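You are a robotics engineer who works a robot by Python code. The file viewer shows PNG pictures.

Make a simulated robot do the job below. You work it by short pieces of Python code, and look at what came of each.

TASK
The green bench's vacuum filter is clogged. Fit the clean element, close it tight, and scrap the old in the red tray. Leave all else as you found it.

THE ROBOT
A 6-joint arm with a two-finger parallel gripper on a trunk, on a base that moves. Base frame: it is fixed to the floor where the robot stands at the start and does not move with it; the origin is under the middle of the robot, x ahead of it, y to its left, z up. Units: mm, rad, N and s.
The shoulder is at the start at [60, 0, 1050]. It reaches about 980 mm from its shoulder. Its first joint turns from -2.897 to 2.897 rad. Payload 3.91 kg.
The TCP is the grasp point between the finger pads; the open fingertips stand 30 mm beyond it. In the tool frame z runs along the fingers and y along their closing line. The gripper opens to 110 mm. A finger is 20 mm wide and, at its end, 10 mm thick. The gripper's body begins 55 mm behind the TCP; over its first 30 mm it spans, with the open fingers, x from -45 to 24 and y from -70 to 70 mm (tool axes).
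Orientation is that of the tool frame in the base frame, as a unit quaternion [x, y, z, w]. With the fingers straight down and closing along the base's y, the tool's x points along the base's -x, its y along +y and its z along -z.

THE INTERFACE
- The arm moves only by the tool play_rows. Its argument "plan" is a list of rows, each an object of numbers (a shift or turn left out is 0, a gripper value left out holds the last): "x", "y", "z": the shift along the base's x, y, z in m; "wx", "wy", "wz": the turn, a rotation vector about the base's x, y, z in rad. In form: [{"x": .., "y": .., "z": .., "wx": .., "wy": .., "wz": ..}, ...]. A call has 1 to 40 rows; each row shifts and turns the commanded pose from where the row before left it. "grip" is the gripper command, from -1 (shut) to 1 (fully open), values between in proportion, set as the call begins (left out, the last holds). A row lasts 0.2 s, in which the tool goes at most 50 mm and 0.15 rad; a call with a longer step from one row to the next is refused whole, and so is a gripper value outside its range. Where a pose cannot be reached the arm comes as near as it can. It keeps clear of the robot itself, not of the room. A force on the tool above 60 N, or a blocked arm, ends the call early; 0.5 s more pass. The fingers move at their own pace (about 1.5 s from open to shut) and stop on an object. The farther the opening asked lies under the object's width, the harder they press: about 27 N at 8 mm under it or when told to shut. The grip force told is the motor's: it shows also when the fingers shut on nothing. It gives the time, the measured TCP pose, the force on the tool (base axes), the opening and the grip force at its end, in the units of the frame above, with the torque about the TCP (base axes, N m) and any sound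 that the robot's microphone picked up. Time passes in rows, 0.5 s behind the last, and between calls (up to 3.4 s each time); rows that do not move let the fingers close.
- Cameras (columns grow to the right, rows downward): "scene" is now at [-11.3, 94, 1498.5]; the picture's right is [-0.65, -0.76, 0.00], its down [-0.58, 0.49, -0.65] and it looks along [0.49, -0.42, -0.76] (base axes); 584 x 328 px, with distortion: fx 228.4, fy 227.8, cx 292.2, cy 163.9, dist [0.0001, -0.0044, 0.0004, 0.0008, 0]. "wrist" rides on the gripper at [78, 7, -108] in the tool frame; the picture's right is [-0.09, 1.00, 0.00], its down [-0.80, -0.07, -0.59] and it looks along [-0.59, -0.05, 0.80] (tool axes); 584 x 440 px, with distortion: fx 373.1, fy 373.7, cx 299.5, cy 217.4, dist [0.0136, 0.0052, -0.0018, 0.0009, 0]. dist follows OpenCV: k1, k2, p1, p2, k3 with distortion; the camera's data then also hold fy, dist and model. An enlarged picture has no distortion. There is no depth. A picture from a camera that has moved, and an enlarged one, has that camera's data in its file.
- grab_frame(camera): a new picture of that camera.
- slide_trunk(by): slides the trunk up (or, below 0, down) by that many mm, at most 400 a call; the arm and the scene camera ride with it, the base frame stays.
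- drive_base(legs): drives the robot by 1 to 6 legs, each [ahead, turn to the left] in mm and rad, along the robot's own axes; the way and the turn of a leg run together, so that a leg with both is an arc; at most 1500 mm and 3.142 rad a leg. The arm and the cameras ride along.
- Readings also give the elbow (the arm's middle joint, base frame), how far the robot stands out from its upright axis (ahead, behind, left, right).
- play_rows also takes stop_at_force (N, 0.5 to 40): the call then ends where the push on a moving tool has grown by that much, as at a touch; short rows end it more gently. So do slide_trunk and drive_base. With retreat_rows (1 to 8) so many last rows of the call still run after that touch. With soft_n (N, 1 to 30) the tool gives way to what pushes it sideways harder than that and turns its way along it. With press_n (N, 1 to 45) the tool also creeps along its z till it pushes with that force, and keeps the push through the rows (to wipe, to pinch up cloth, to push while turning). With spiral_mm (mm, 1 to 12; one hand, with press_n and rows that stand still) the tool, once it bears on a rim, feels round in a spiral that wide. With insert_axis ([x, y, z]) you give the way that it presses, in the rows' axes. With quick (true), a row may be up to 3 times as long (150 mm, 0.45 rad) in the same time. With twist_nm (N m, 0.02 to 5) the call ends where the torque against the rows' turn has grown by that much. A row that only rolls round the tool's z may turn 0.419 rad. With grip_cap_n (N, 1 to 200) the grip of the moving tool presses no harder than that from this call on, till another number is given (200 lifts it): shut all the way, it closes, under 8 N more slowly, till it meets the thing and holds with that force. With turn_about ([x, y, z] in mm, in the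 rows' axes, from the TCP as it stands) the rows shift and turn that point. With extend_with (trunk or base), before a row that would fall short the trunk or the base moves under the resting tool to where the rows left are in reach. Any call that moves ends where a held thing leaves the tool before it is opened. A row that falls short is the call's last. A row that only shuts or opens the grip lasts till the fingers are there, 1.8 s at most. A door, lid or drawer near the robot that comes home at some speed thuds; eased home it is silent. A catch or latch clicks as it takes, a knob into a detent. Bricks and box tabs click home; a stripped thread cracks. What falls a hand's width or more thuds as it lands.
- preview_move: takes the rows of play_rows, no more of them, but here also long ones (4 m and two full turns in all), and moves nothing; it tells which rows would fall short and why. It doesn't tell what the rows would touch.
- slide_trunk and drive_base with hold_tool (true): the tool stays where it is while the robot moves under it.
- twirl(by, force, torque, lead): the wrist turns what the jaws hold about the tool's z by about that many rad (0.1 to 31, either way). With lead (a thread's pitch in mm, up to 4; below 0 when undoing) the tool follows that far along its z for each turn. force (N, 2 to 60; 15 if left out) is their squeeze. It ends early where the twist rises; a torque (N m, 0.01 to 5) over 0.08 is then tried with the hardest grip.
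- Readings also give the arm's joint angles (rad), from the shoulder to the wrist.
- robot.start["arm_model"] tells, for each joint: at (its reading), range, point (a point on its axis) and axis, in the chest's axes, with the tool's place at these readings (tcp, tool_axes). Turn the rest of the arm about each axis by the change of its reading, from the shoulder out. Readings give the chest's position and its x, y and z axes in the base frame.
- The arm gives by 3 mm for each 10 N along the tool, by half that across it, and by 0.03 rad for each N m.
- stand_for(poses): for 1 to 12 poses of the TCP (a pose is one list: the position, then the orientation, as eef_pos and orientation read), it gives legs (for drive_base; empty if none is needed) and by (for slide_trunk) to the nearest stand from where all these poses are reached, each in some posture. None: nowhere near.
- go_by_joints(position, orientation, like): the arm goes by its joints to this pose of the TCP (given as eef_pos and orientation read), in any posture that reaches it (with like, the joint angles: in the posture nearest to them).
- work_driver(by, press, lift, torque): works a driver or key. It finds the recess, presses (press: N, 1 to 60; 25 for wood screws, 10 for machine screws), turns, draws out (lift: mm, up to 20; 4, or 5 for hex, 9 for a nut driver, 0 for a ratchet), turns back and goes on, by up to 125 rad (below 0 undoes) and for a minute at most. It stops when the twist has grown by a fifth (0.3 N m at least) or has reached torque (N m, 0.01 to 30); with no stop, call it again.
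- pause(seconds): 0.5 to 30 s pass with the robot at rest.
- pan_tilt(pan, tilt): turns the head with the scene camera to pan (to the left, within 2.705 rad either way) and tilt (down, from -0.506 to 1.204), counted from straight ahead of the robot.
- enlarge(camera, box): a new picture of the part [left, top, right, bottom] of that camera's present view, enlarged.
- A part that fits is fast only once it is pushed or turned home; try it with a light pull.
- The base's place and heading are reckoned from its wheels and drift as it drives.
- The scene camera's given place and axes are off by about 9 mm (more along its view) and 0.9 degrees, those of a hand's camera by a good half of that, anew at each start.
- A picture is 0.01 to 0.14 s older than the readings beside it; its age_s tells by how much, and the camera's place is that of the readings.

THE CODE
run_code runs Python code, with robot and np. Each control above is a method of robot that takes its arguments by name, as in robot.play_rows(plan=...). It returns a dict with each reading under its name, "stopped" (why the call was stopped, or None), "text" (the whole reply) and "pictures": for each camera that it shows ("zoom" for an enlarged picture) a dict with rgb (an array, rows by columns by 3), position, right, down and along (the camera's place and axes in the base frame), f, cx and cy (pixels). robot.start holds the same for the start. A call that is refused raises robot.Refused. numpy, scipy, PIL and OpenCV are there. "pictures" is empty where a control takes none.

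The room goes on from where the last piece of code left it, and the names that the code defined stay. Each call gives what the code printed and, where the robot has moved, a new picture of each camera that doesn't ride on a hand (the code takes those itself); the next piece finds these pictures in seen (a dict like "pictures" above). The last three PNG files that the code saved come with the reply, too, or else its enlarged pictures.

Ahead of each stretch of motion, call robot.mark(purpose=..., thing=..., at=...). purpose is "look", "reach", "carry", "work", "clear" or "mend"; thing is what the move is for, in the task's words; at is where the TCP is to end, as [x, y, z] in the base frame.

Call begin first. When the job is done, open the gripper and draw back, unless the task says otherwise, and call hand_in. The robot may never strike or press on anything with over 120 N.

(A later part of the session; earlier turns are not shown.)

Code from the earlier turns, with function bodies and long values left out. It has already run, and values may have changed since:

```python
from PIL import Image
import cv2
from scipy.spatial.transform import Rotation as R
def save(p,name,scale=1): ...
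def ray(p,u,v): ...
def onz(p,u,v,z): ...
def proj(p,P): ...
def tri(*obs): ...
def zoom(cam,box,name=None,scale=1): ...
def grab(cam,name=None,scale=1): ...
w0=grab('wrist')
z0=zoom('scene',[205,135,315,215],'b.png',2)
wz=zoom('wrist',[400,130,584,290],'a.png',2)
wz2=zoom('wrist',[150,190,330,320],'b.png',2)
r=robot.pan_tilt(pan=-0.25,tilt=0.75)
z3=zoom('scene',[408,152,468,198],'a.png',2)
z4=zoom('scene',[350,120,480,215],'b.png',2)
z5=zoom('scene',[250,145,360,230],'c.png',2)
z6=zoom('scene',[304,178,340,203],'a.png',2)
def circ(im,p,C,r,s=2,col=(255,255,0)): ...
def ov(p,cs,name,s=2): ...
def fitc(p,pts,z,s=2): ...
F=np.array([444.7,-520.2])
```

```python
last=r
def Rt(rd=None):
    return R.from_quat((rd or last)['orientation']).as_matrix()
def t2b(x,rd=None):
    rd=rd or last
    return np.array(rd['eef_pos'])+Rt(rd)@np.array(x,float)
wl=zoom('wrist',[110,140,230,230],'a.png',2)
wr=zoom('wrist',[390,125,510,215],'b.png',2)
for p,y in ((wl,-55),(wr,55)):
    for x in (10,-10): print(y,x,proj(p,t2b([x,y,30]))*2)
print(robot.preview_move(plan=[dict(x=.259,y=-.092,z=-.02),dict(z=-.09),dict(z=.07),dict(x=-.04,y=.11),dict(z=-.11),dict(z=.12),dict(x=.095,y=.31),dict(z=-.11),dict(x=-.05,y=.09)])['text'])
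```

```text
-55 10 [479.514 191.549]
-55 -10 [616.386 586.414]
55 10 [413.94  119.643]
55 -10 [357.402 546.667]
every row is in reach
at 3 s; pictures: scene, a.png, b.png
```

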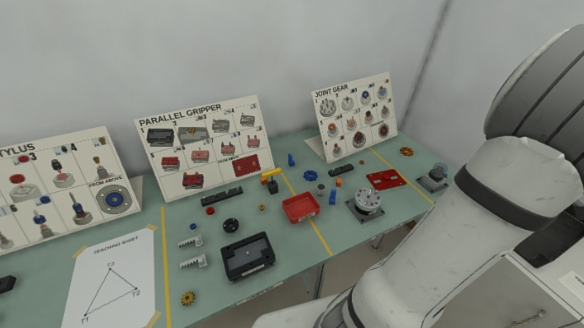

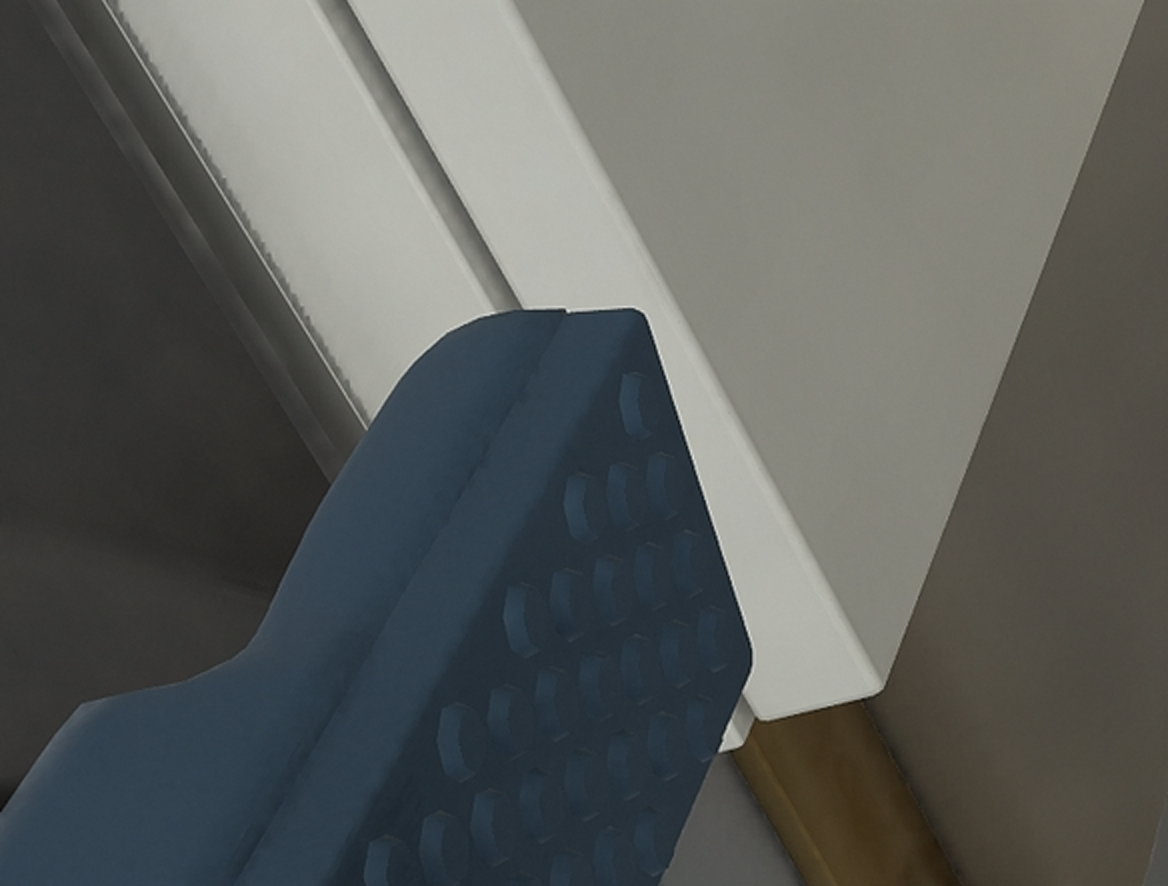

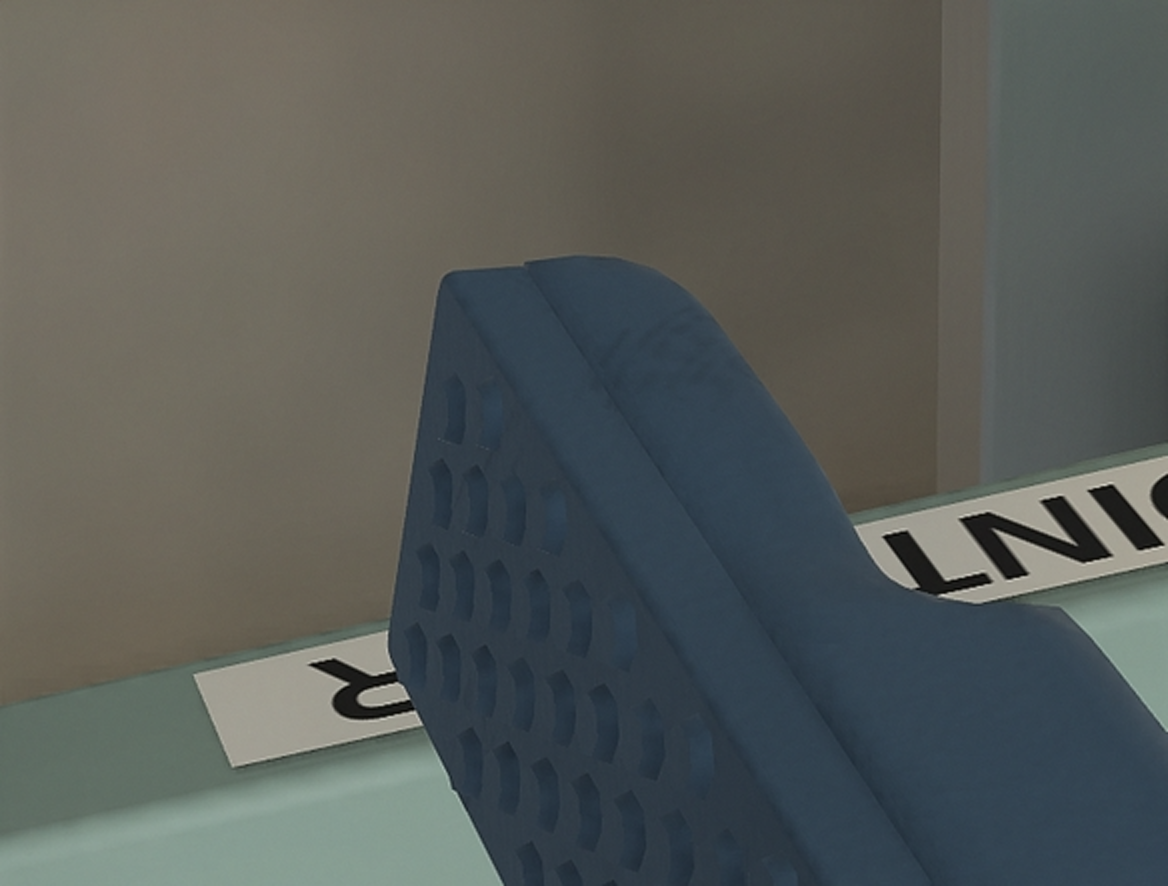

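```python
r0=r
Q0=R.from_quat([0,1,0,0])
def G(w): return float(np.clip(w/55-1,-1,1))
def show(r):
    print({k:r[k] for k in ('stopped','clock','eef_pos','orientation','contact_force','wrist_torque','width','finger_force','joint angles')})
    for l in r['text'].split('\n'):
        if l.split(':')[0] not in ('clock','eef_pos','orientation','contact_force','wrist_torque','width','finger_force','joint angles','elbow','trunk travel left (down, up)','robot x, y, heading','stands out','chest position','chest axes','head pan, tilt'): print('  >',l)
def rows_for(wps,yaw=None,step=35,grip=None,start=None,rnd=25,nmin=2):
    P=[np.array(last['eef_pos'] if start is None else start,float)]+[np.array(w,float) for w in wps]
    pts=[P[0]]
    for i in range(1,len(P)-1):
        a,b,c=P[i-1:i+2]
        d=min(rnd,np.linalg.norm(b-a)/2,np.linalg.norm(c-b)/2)
        p0=b+(a-b)/np.linalg.norm(a-b)*d;p1=b+(c-b)/np.linalg.norm(c-b)*d
        for t in np.linspace(0,1,10): pts.append((1-t)**2*p0+2*t*(1-t)*b+t*t*p1)
    pts.append(P[-1]);pts=np.array(pts)
    s=np.r_[0,np.cumsum(np.linalg.norm(np.diff(pts,axis=0),axis=1))]
    w=np.zeros(3)
    if yaw is not None: w=(R.from_rotvec([0,0,yaw])*Q0*R.from_quat(last['orientation']).inv()).as_rotvec()
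    n=max(nmin,int(np.ceil(s[-1]/step)),int(np.ceil(np.linalg.norm(w)/0.12)))
    v=np.ones(n)
    if n>=3: v=np.r_[.35,.7,np.ones(n-2),.7,.35]
    u=np.r_[0,np.cumsum(v)]/v.sum()
    X=np.array([np.interp(u*s[-1],s,pts[:,k]) for k in range(3)]).T
    rows=[]
    for d,du in zip(np.diff(X,axis=0)/1000,np.diff(u)):
        rows.append(dict(x=float(d[0]),y=float(d[1]),z=float(d[2]),wx=float(w[0]*du),wy=float(w[1]*du),wz=float(w[2]*du)))
    return rows
def play(rows,**kw):
    global last
    last=robot.play_rows(plan=rows,**kw);show(last);return last
def go(wps,yaw=None,step=35,start=None,rnd=25,nmin=2,**kw):
    return play(rows_for(wps,yaw,step,start=start,rnd=rnd,nmin=nmin),**kw)
robot.mark(purpose='reach',thing='vacuum filter bowl',at=[445,-520,960])
r1=go([[400,-505,1055],[443,-519,1020]],yaw=0,step=40,grip=G(76))
w1=grab('wrist','a.png',2)
w1z=zoom('wrist',[200,40,420,205],'b.png',2)
```

```text
{'stopped': None, 'clock': 5.8, 'eef_pos': [445.9, -518.4, 1015.7], 'orientation': [0.001, 1.0, 0.0, 0.0], 'contact_force': [0.1, 0.5, -0.4], 'wrist_torque': [0.03, -0.01, -0.01], 'width': 75.8, 'finger_force': 0.0, 'joint angles': [0.93, 0.712, 0.0, 1.251, 0.0, 1.178, -0.93]}
  > joints allow a turn about the tool's z of: [3.84, -1.92]
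at 6 s; pictures: scene, a.png, b.png
```

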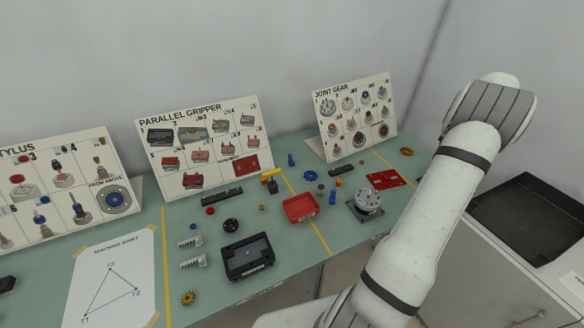

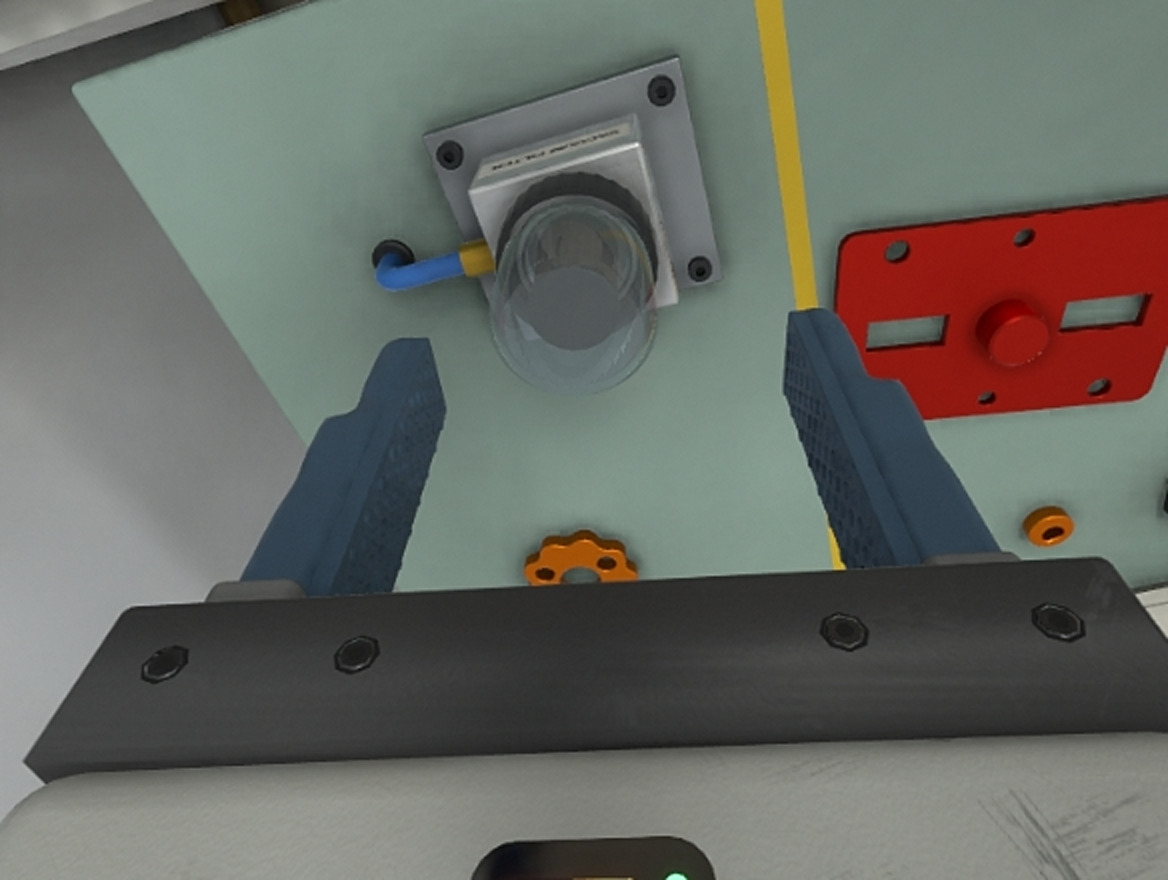

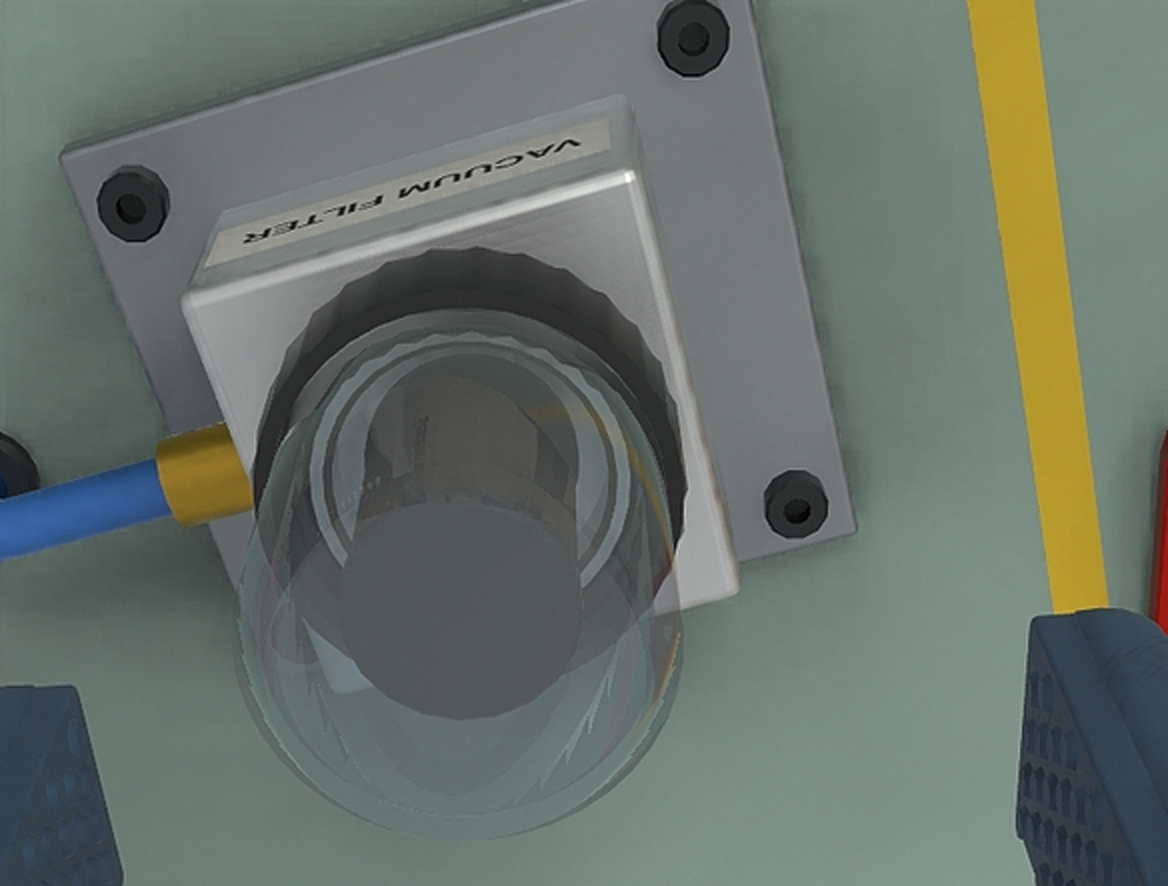

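```python
g=robot.grab_frame(camera='wrist');print(g['text']);print(g['pictures']['wrist']['position'],w1['position'],w1z['position'])
wl1=zoom('wrist',[160,140,280,230],'a.png',2)
wr1=zoom('wrist',[340,125,460,215],'b.png',2)
wb=zoom('wrist',[0,100,584,440],'c.png',2)
```

```text
taken
[ 367.9 -510.  1124.7] [ 367.9 -510.  1124.7] [ 367.9 -510.  1124.7]
at 6 s; pictures: a.png, b.png, c.png
```

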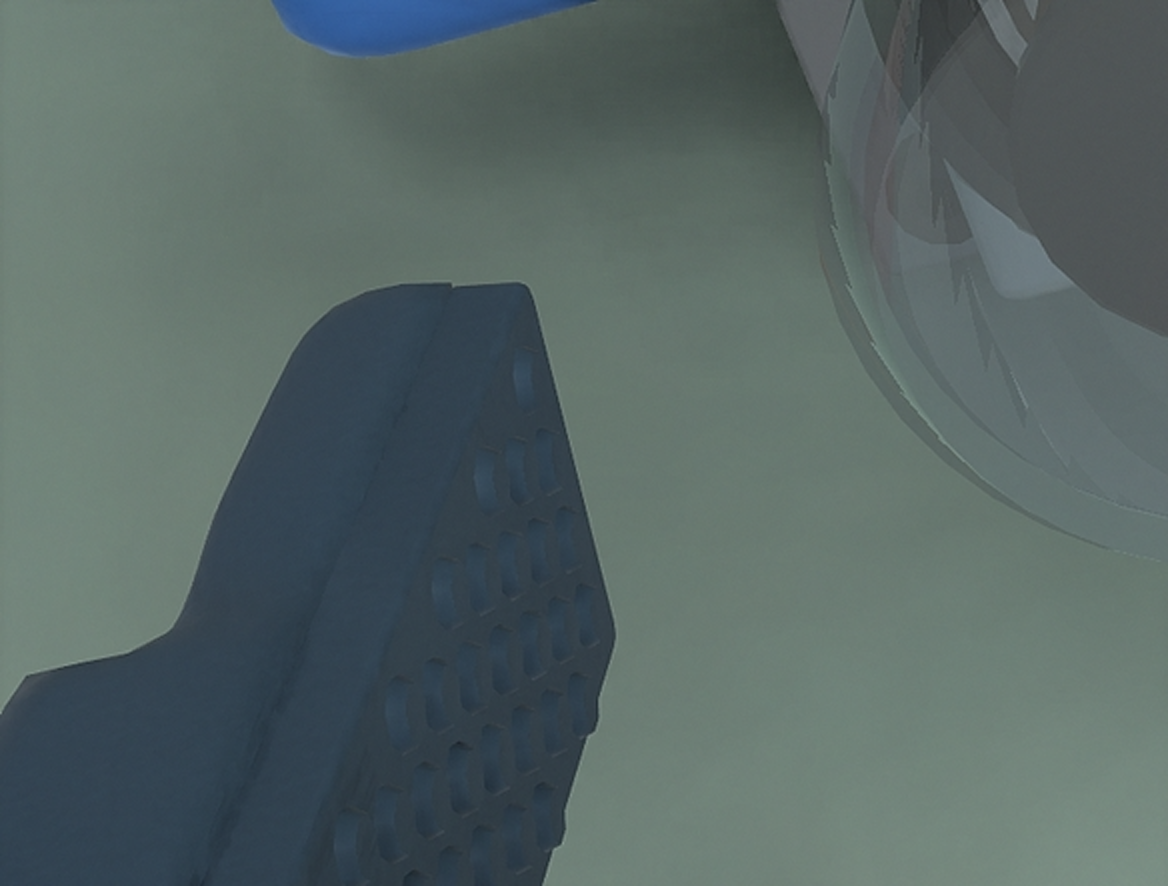

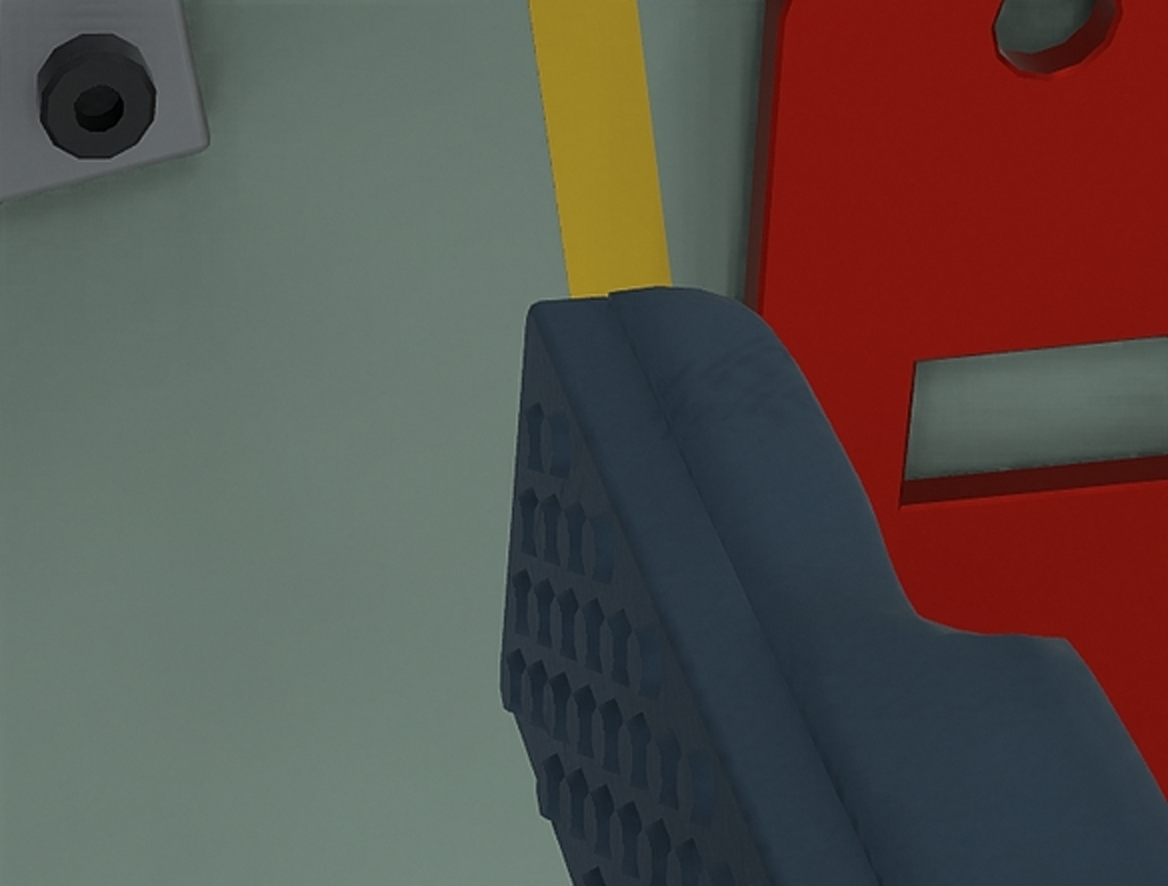

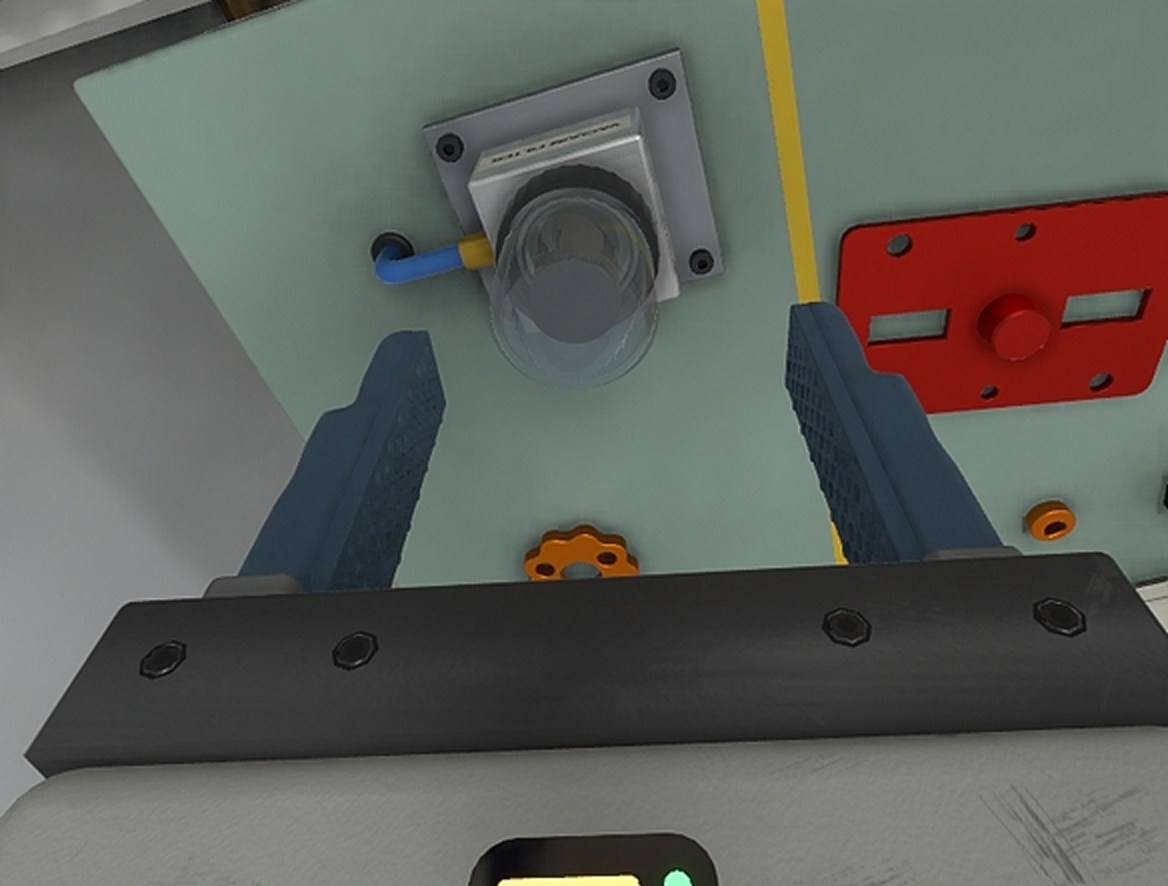

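```python
from scipy.optimize import least_squares
def Rc(p):
    M=np.c_[p['right'],p['down'],p['along']];U,S,Vt=np.linalg.svd(M);return U@Vt
Rm=R.from_matrix([Rt(r0).T@Rc(w0),Rt(r1).T@Rc(w1)]).mean().as_matrix()
tm=np.array([78,7,-108.])
def toolpose(p):
    Rr=Rc(p)@Rm.T;return np.array(p['position'])-Rr@tm,Rr
def cor(p,c=None):
    c=CAL if c is None else c
    t,Rr=toolpose(p);M=Rr@R.from_rotvec(c[3:6]).as_matrix()@Rm
    q=dict(p);q['position']=t+Rr@(tm+c[:3]);q['right'],q['down'],q['along']=M.T;return q
def px(u,v,s=2): return np.array([(u+.5)/s-.5,(v+.5)/s-.5])
tips=[(wl,1,-55.05,643,306),(wl,-1,-55.05,757,662),(wr,1,55.05,441,272),(wr,-1,55.05,386,653),
      (wl1,1,-37.9,529,281),(wl1,-1,-37.9,617,637),(wr1,1,37.9,529,303),(wr1,-1,37.9,499,682)]
wobs={'s1':[(wz2,702,620),(w1z,693,39)],'s2':[(wz2,326,696),(w1z,131,208)],
      'c2':[(wz2,279,658),(w1z,61,157)]}
def res(x):
    c=x[:6];hw,tz=x[6:8];o=[]
    for p,sx,y,u,v in tips:
        t,Rr=toolpose(p);o+=list((proj(cor(p,c),t+Rr@[sx*hw,y,tz])-px(u,v))/p['f']/0.001)
    bx,bz,a,b=x[8:12]
    for y,u,v in [(-a,163,660),(-b,355,650),(b,847,627),(a,1059,617)]:
        t,Rr=toolpose(wb);o+=list((proj(cor(wb,c),t+Rr@[bx,y,bz])-px(u,v))/wb['f']/0.002)
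    for i,(k,ob) in enumerate(wobs.items()):
        for p,u,v in ob: o+=list((proj(cor(p,c),x[12+3*i:15+3*i])-px(u,v))/p['f']/0.002)
    o+=list(c[:3]/3.5)+list(c[3:6]/0.006)+[(hw-10)/.5,(tz-30)/.7,(bx-24)/3,(x[14]-x[17])/.2]
    return np.array(o)
def fit():
    global CAL
    x0=np.r_[np.zeros(6),10,30,24,-60,50,25,np.concatenate([tri(*[(p,*px(u,v)) for p,u,v in ob])[0] for ob in wobs.values()])]
    s=least_squares(res,x0,x_scale='jac');CAL=s.x[:6]
    print(s.x[:12]);print(s.x[12:].reshape(-1,3));print('sd',np.sqrt(np.diag(np.linalg.inv(s.jac.T@s.jac)))[:15]);print(np.round(s.fun,1));return s
s=fit()
c1=cor(w1z);zs=s.x[14]
a,b,c=[onz(c1,*px(u,v),zs) for u,v in [(797,509),(693,39),(131,208)]]
print(a,b,c,np.linalg.norm(a-b),np.linalg.norm(b-c),(a+c)/2)
for z in (940,945,950,955): print(z,fitc(c1,[(341,600),(365,535),(455,500),(545,525),(583,600),(555,680),(465,719),(375,678)],z))
for z in (900,905,910,915):
    A=[onz(c1,*px(u,v),z) for u,v in [(184,298),(634,170),(739,594)]];print(z,(A[0]+A[2])/2,np.linalg.norm(A[0]-A[1]),np.linalg.norm(A[2]-A[1]))
for z in (950,955,960,965): print(z,fitc(c1,[(236,640),(262,724),(340,802),(470,838),(590,806),(660,730),(685,640)],z))
print(toolpose(w1))
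```

```text
[  6.389  -1.51   -3.052   0.007   0.001  -0.005   9.612  30.122  24.912
 -64.332  43.549  23.928]
[[ 417.144 -497.88   868.177]
 [ 431.372 -570.139  868.178]
 [ 425.612 -578.811  863.488]]
sd [0.735 0.331 0.819 0.002 0.005 0.001 0.071 0.687 1.953 1.689 1.418 0.786
 0.588 0.487 2.301]
[-1.   0.1 -1.4 -0.   1.2  0.   0.9  0.4  1.6 -0.2  1.6  0.5 -1.8 -0.1
 -1.2 -0.7  0.  -0.2  0.1  0.3  0.   0.   0.  -0.1  0.1  0.1 -0.1 -0.
  0.2 -0.  -0.1  0.  -0.  -0.   0.   0.   1.8 -0.4 -0.9  1.2  0.2 -0.8
 -0.8  0.2  0.3 -0. ]
[ 479.445 -485.473  868.177] [ 417.16  -497.854  868.177] [ 431.373 -570.092  868.177] 63.50413307091016 73.62301838407636 [ 455.409 -527.783  868.177]
940 (array([ 455.449, -527.541]), np.float64(12.72), np.float64(0.22))
945 (array([ 452.948, -527.113]), np.float64(12.38), np.float64(0.21))
950 (array([ 450.446, -526.686]), np.float64(12.04), np.float64(0.21))
955 (array([ 447.945, -526.259]), np.float64(11.7), np.float64(0.2))
900 [ 454.585 -527.422  900.   ] 53.30477915008234 53.6391044086872
905 [ 452.542 -527.073  905.   ] 52.134569393206895 52.46155514706509
910 [ 450.499 -526.723  910.   ] 50.964359636331444 51.284005885443094
915 [ 448.456 -526.374  915.   ] 49.794149879455986 50.10645662382103
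950 (array([ 454.816, -527.301]), np.float64(22.43), np.float64(0.13))
955 (array([ 452.191, -526.857]), np.float64(21.8), np.float64(0.13))
960 (array([ 449.567, -526.413]), np.float64(21.17), np.float64(0.12))
965 (array([ 446.942, -525.968]), np.float64(20.54), np.float64(0.12))
(array([ 445.809, -517.17 , 1016.645]), array([[-1.   ,  0.001, -0.001],
       [ 0.001,  1.   , -0.001],
       [ 0.001, -0.001, -1.   ]]))
at 6 s; pictures: none, as the robot has not moved
```

```python
def here(): return toolpose(grab('wrist'))[0]
robot.mark(purpose='reach',thing='vacuum filter bowl',at=[454,-527,950])
r2=go([[454,-527.4,980]],start=here(),step=15)
w2=grab('wrist','a.png',2)
w2z=zoom('wrist',[170,40,420,230],'b.png',2)
print(toolpose(w2))
```

```text
{'stopped': None, 'clock': 7.1, 'eef_pos': [452.4, -526.6, 984.2], 'orientation': [0.001, 1.0, 0.0, 0.0], 'contact_force': [0.7, 0.3, 0.7], 'wrist_torque': [0.0, 0.01, -0.01], 'width': 75.8, 'finger_force': 0.1, 'joint angles': [0.93, 0.77, 0.0, 1.239, 0.0, 1.131, -0.93]}
  > joints allow a turn about the tool's z of: [3.84, -2.094]
(array([ 453.383, -525.938,  982.776]), array([[-1.   ,  0.001,  0.001],
       [ 0.001,  1.   , -0.001],
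       [-0.001, -0.001, -1.   ]]))
at 7 s; pictures: scene, a.png, b.png
```

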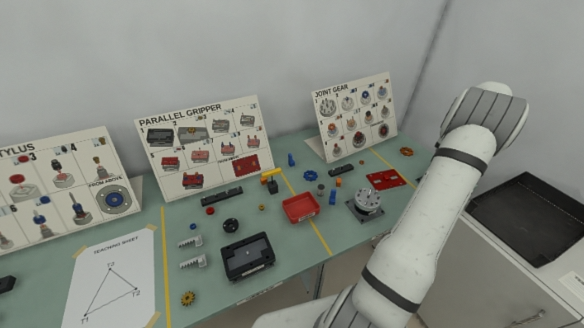

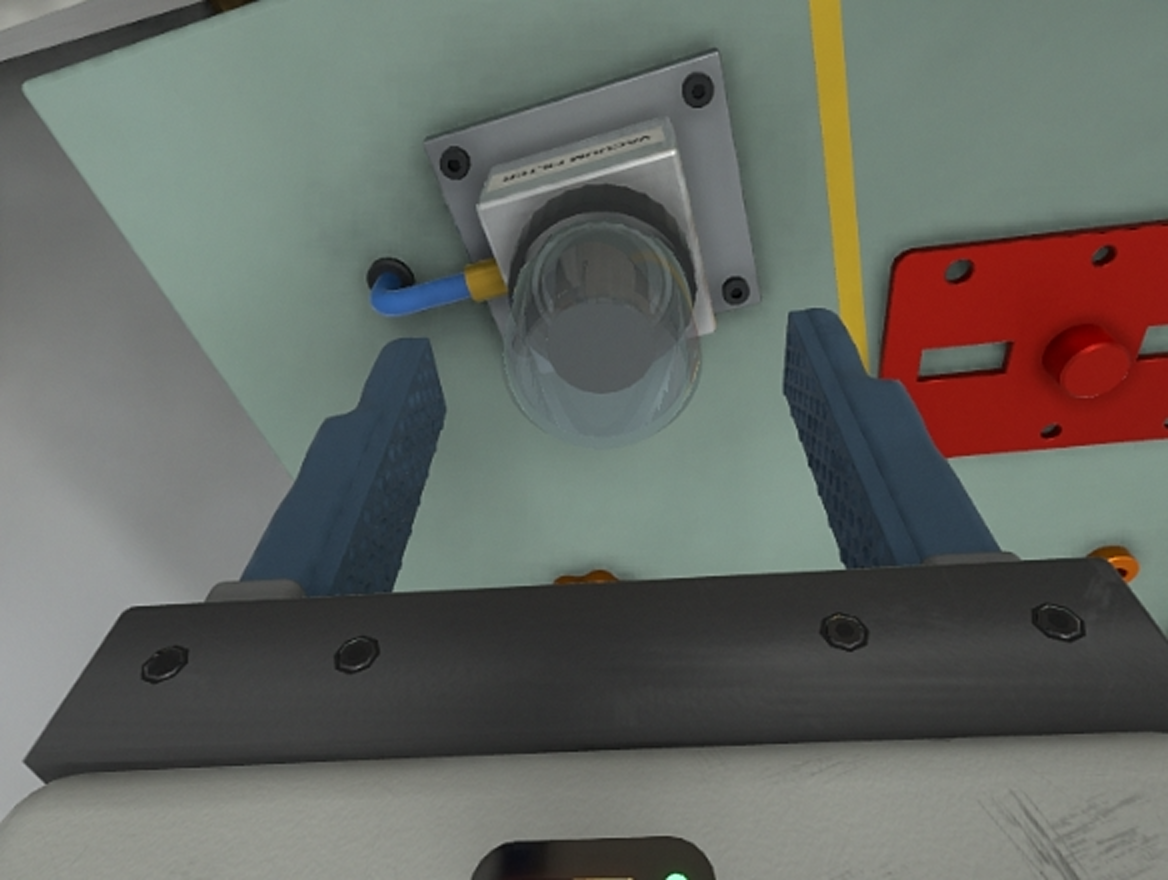

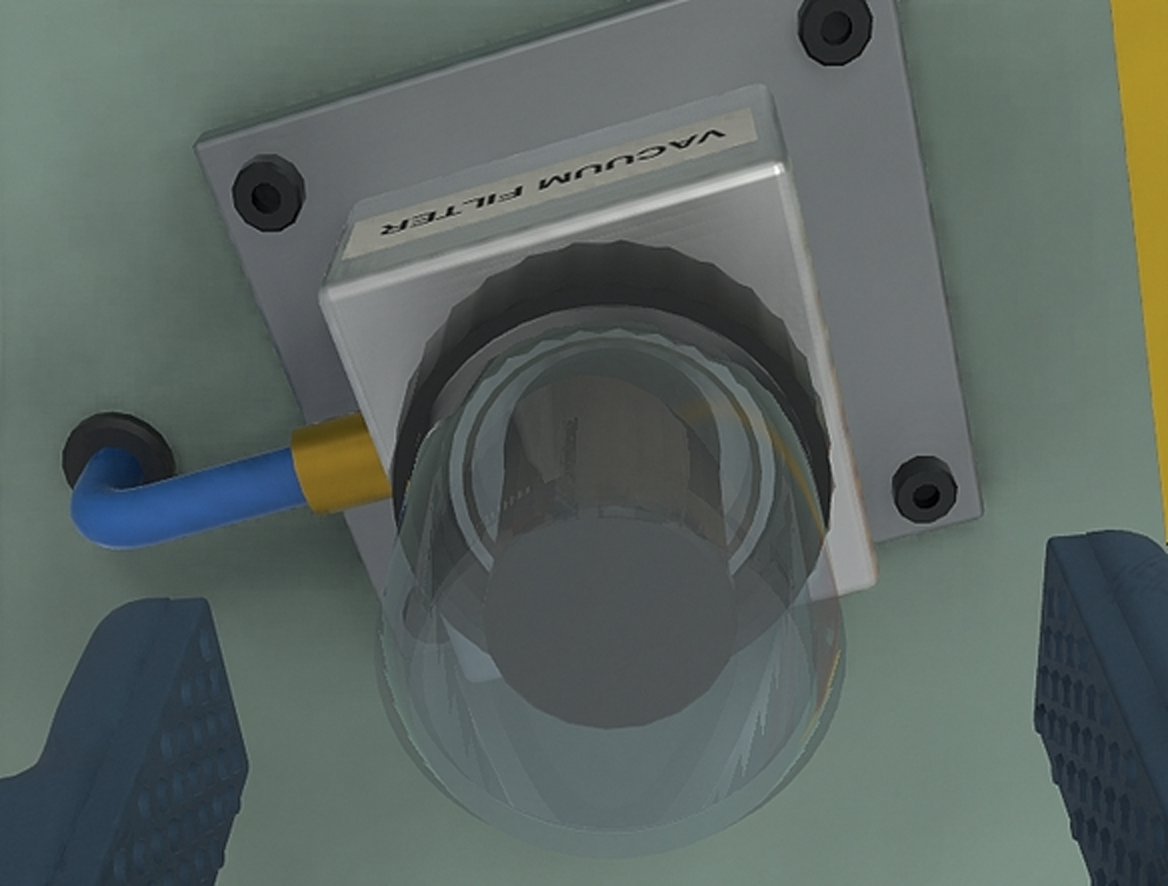

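```python
wobs['s1'].append((w2z,836,28));wobs['s2'].append((w2z,266,198));wobs['c2'].append((w2z,195,147))
wobs['s3']=[(w1z,797,509),(w2z,926,495)]
s=fit()
c2=cor(w2z);c1=cor(w1z);zs=s.x[14]
a,b,c=[onz(c2,*px(u,v),zs) for u,v in [(926,495),(836,28),(266,198)]]
print(np.linalg.norm(a-b),np.linalg.norm(b-c),(a+c)/2)
for z in (935,940,945,950): print(z,fitc(c1,[(341,600),(365,535),(455,500),(545,525),(583,600),(555,680),(465,719),(375,678)],z),fitc(c2,[(484,615),(510,550),(600,517),(700,545),(737,610),(708,690),(610,729),(515,688)],z))
for z in (895,900,905):
    A=[onz(c2,*px(u,v),z) for u,v in [(320,293),(784,163),(877,582)]];print(z,(A[0]+A[2])/2,np.linalg.norm(A[0]-A[1]),np.linalg.norm(A[2]-A[1]))
F=((a+c)/2)[:2]
ov(c2,[([*F,950],22.5),([*F,940],12.5),([*F,911],25.5),([*F,899],25.5)],'a.png')
```

```text
[  7.46   -1.408  -2.441   0.007  -0.006  -0.005   9.65   30.09   25.032
 -63.712  43.986  24.169]
[[ 418.067 -498.264  870.277]
 [ 432.176 -569.922  870.284]
 [ 426.439 -578.527  865.857]
 [ 480.545 -485.877  869.091]]
sd [0.619 0.31  0.791 0.002 0.004 0.001 0.07  0.687 1.836 1.597 1.337 0.742
 0.424 0.367 2.107]
[-1.2  0.1 -1.2 -0.1  1.3  0.   0.7  0.4  1.4 -0.2  1.7  0.4 -1.7 -0.
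 -1.3 -0.7  0.1 -0.3  0.   0.3  0.   0.1  0.1  0.  -0.3  0.1 -0.5  1.2
  0.5 -1.   0.4 -0.2 -0.3  1.1  0.1 -0.9  0.2  0.  -0.3  1.1  0.2 -1.
 -0.5  0.9  0.4 -0.8  2.1 -0.4 -0.7  1.2 -1.  -0.8 -0.7  0.1  0.3 -0. ]
63.087516204277584 72.92527373559473 [ 456.451 -528.146  870.277]
935 (array([ 458.409, -528.001]), np.float64(13.09), np.float64(0.23)) (array([ 460.009, -528.459]), np.float64(13.04), np.float64(0.26))
940 (array([ 455.86 , -527.569]), np.float64(12.75), np.float64(0.22)) (array([ 457.095, -528.195]), np.float64(12.63), np.float64(0.25))
945 (array([ 453.31 , -527.137]), np.float64(12.41), np.float64(0.22)) (array([ 454.181, -527.93 ]), np.float64(12.22), np.float64(0.25))
950 (array([ 450.761, -526.705]), np.float64(12.07), np.float64(0.21)) (array([ 451.266, -527.666]), np.float64(11.8), np.float64(0.24))
895 [ 458.102 -528.189  895.   ] 54.7361499795481 54.42649531669328
900 [ 455.824 -527.985  900.   ] 53.35487225838599 53.0530317930445
905 [ 453.547 -527.781  905.   ] 51.97359453722386 51.679568269395645
at 7 s; pictures: a.png
```

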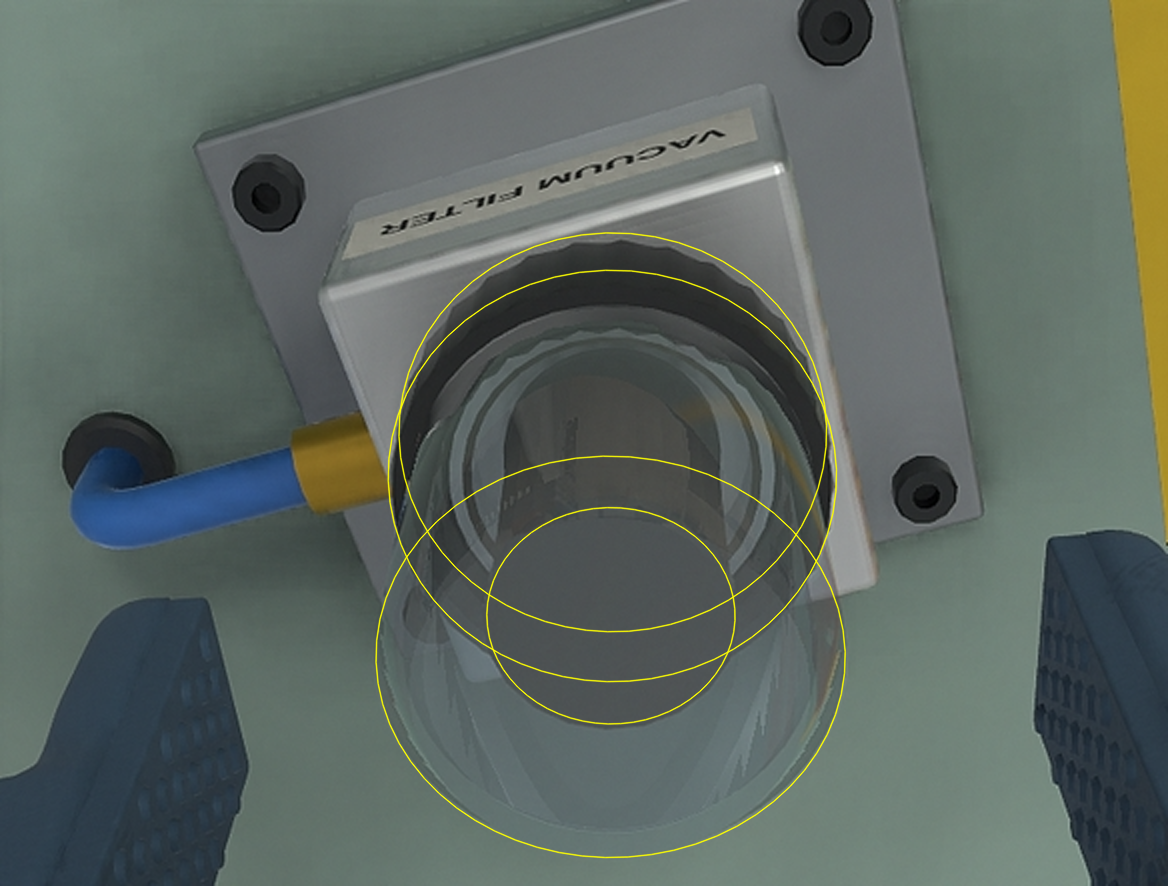

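```python
robot.mark(purpose='reach',thing='vacuum filter bowl',at=[456.3,-528,951])
r3=go([[456.3,-528,951]],start=here(),step=11,stop_at_force=8)
w3=grab('wrist','a.png',2)
w3z=zoom('wrist',[150,20,470,290],'b.png',2)
print(toolpose(w3))
```

```text
{'stopped': None, 'clock': 8.9, 'eef_pos': [454.1, -528.9, 949.1], 'orientation': [0.001, 1.0, 0.0, 0.0], 'contact_force': [0.8, 0.0, 0.1], 'wrist_torque': [0.01, 0.01, -0.02], 'width': 75.8, 'finger_force': 0.0, 'joint angles': [0.93, 0.813, 0.0, 1.251, 0.0, 1.077, -0.93]}
  > joints allow a turn about the tool's z of: [3.84, -2.094]
(array([ 454.347, -528.301,  949.31 ]), array([[-1.   ,  0.002, -0.001],
       [ 0.002,  1.   , -0.002],
       [ 0.001, -0.002, -1.   ]]))
at 9 s; pictures: scene, a.png, b.png
```

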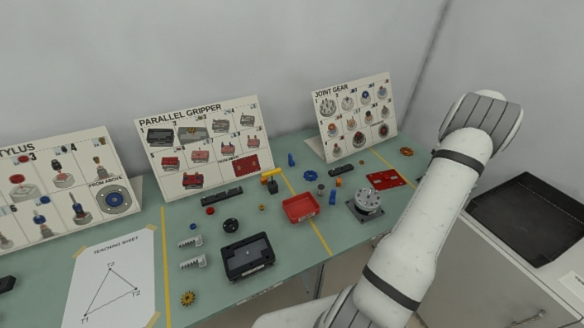

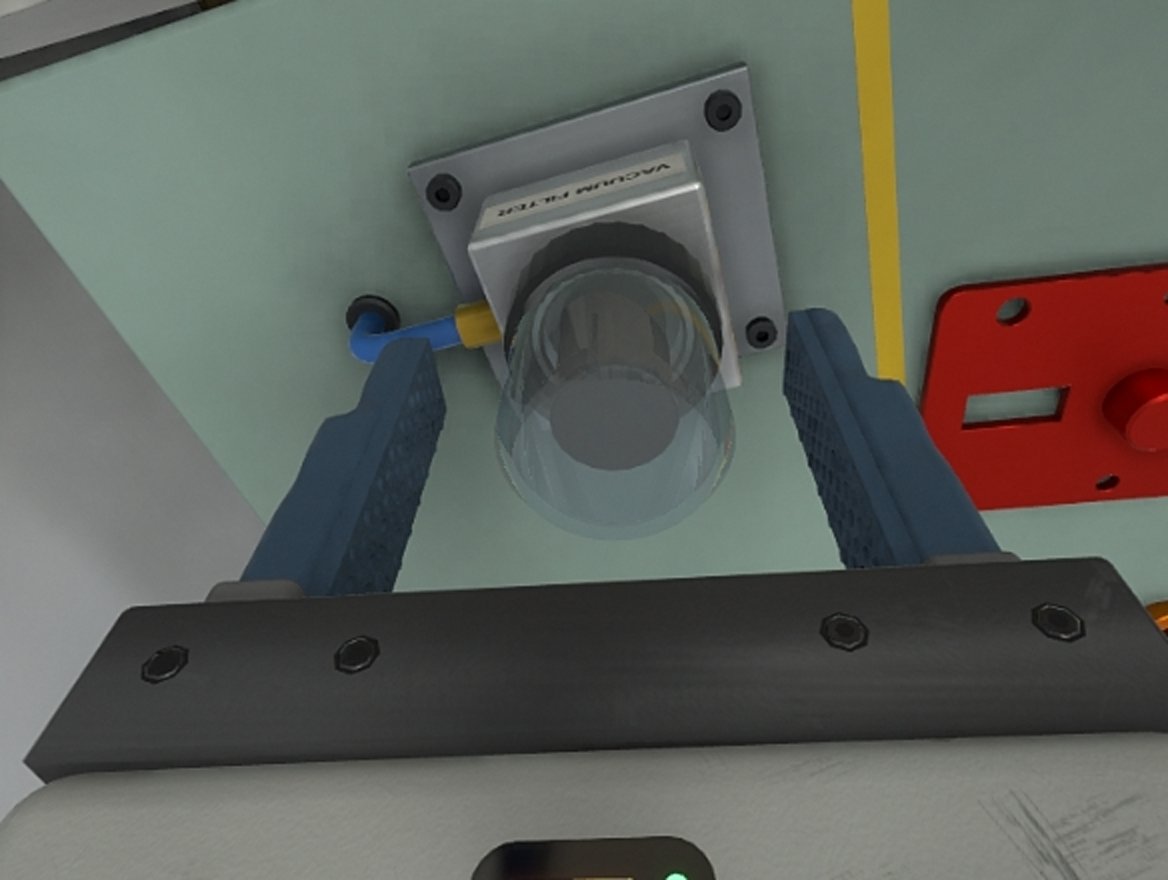

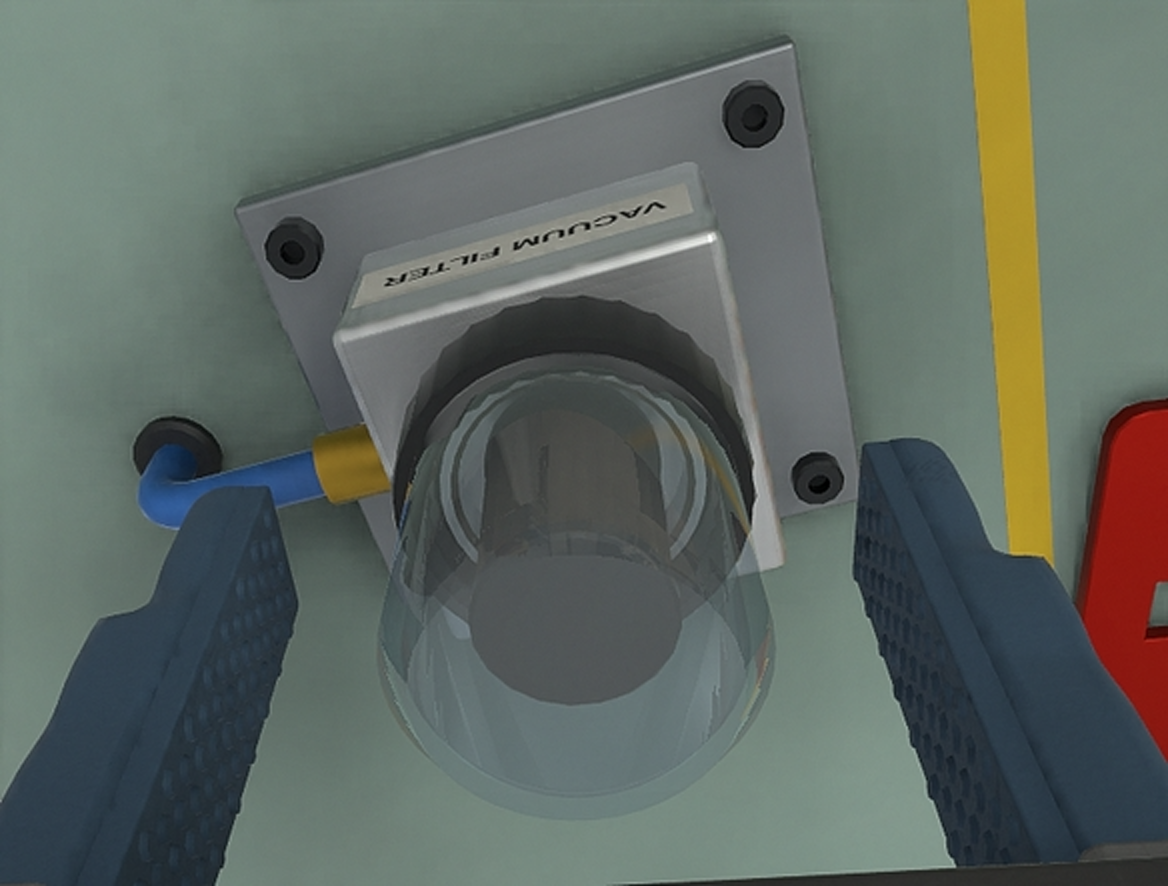

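```python
wobs['s1'].append((w3z,754,118));wobs['s2'].append((w3z,292,251));wobs['c2'].append((w3z,236,210));wobs['s3'].append((w3z,819,483))
s=fit()
c3=cor(w3z);zs=s.x[14]
a,b,c=[onz(c3,*px(u,v),zs) for u,v in [(819,483),(754,118),(292,251)]]
print(np.linalg.norm(a-b),np.linalg.norm(b-c),(a+c)/2)
F=((a+c)/2)[:2]
for z in (938,941,944): print('el',z,fitc(c3,[(469,620),(495,575),(570,554),(650,572),(682,612),(655,675),(575,705),(495,672)],z))
for z in (910,914,918): print('collar',z,fitc(c3,[(440,410),(500,366),(570,353),(650,368),(715,418),(752,500)],z))
for z in (946,950,954): print('bowl',z,fitc(c3,[(378,665),(415,755),(480,803),(575,821),(670,800),(740,745),(775,655)],z))
ov(c3,[([*F,950],22.5),([*F,941],12.5),([*F,914],25),([*F,899],25)],'a.png')
```

```text
[  5.785  -1.662  -3.419   0.006   0.006  -0.005   9.591  30.121  25.314
 -65.083  42.953  23.6  ]
[[ 417.722 -497.726  865.78 ]
 [ 431.975 -570.652  865.777]
 [ 426.273 -579.521  860.779]
 [ 481.757 -484.877  863.217]]
sd [0.44  0.285 0.747 0.001 0.003 0.001 0.068 0.687 1.772 1.575 1.3   0.721
 0.37  0.309 1.729]
[-0.9  0.1 -1.5  0.   1.   0.   0.9  0.4  1.7 -0.3  1.5  0.6 -1.8 -0.1
 -1.2 -0.7 -0.  -0.1  0.1  0.4  0.1 -0.1 -0.  -0.2  0.4 -0.1 -0.1  1.2
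  0.5 -2.1 -0.5  0.9 -0.  -0.1  0.   0.9  0.3 -2.2 -0.3  1.3 -0.3 -0.2
  0.1  1.   0.5 -2.2 -0.4  1.2  0.   1.1  0.5 -1.7 -0.5  0.7  1.7 -0.5
 -1.   1.   1.  -0.9 -0.8  0.2  0.4  0. ]
63.79666768167303 74.22795881246091 [ 455.744 -527.798  865.78 ]
el 938 (array([ 457.614, -527.732]), np.float64(12.21), np.float64(0.67))
el 941 (array([ 455.491, -527.608]), np.float64(11.91), np.float64(0.65))
el 944 (array([ 453.369, -527.484]), np.float64(11.61), np.float64(0.63))
collar 910 (array([ 458.524, -527.84 ]), np.float64(24.85), np.float64(0.22))
collar 914 (array([ 456.196, -527.702]), np.float64(24.19), np.float64(0.21))
collar 918 (array([ 453.867, -527.565]), np.float64(23.53), np.float64(0.21))
bowl 946 (array([ 458.77 , -528.006]), np.float64(23.13), np.float64(0.2))
bowl 950 (array([ 455.703, -527.82 ]), np.float64(22.33), np.float64(0.2))
bowl 954 (array([ 452.636, -527.633]), np.float64(21.52), np.float64(0.19))
at 9 s; pictures: a.png
```

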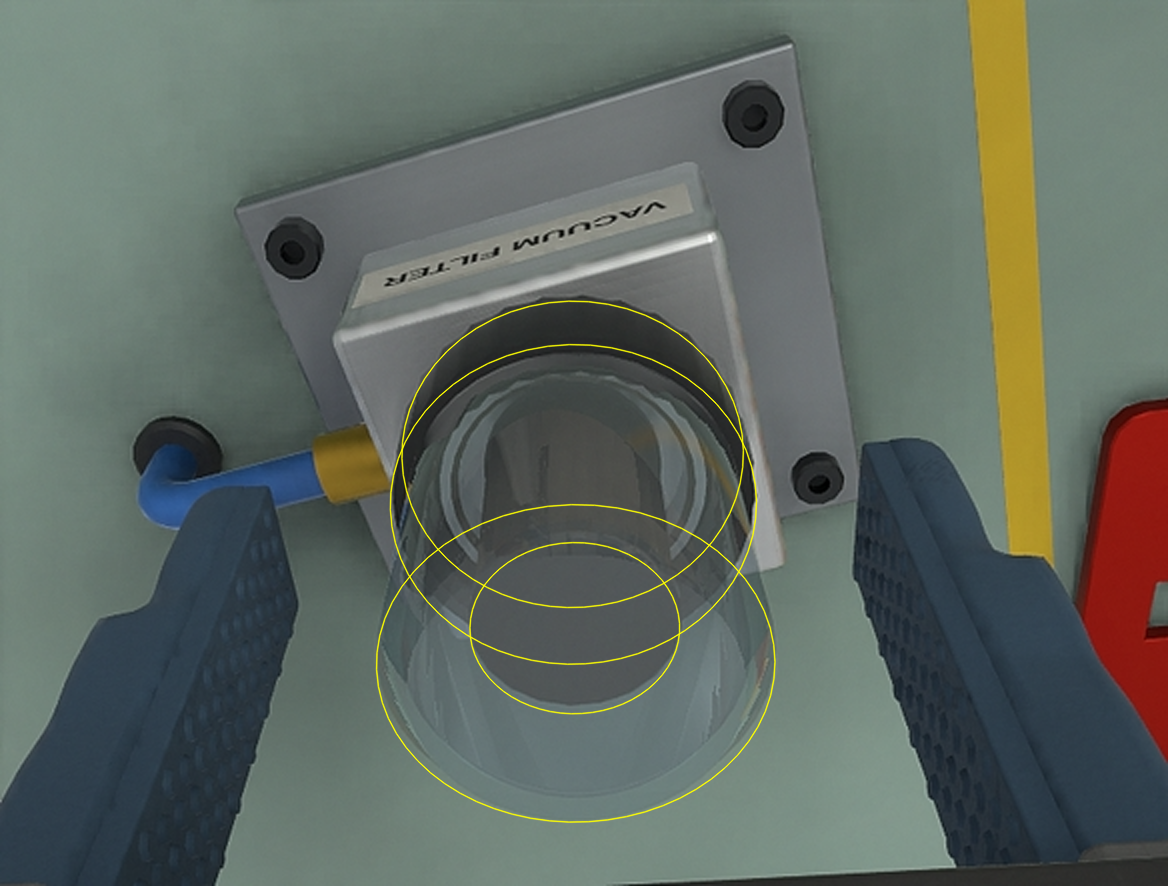

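```python
robot.mark(purpose='reach',thing='vacuum filter bowl',at=[455.7,-527.8,949.5])
r4=play([dict(x=.0013,y=.0004),{},{},{},{}],grip=G(34),grip_cap_n=25)
w4=grab('wrist','a.png',2)
print(toolpose(w4))
```

```text
{'stopped': None, 'clock': 10.0, 'eef_pos': [455.7, -528.8, 950.6], 'orientation': [0.001, 1.0, 0.001, -0.001], 'contact_force': [0.1, 3.1, 0.5], 'wrist_torque': [0.03, 0.03, -0.04], 'width': 45.4, 'finger_force': 26.7, 'joint angles': [0.929, 0.815, 0.0, 1.248, 0.0, 1.08, -0.929]}
  > mean force: [-0.59, 1.86, 0.24]
  > joints allow a turn about the tool's z of: [3.84, -2.094]
(array([ 455.972, -528.174,  950.113]), array([[-1.   ,  0.003, -0.001],
       [ 0.003,  1.   ,  0.001],
       [ 0.001,  0.001, -1.   ]]))
at 10 s; pictures: scene, a.png
```

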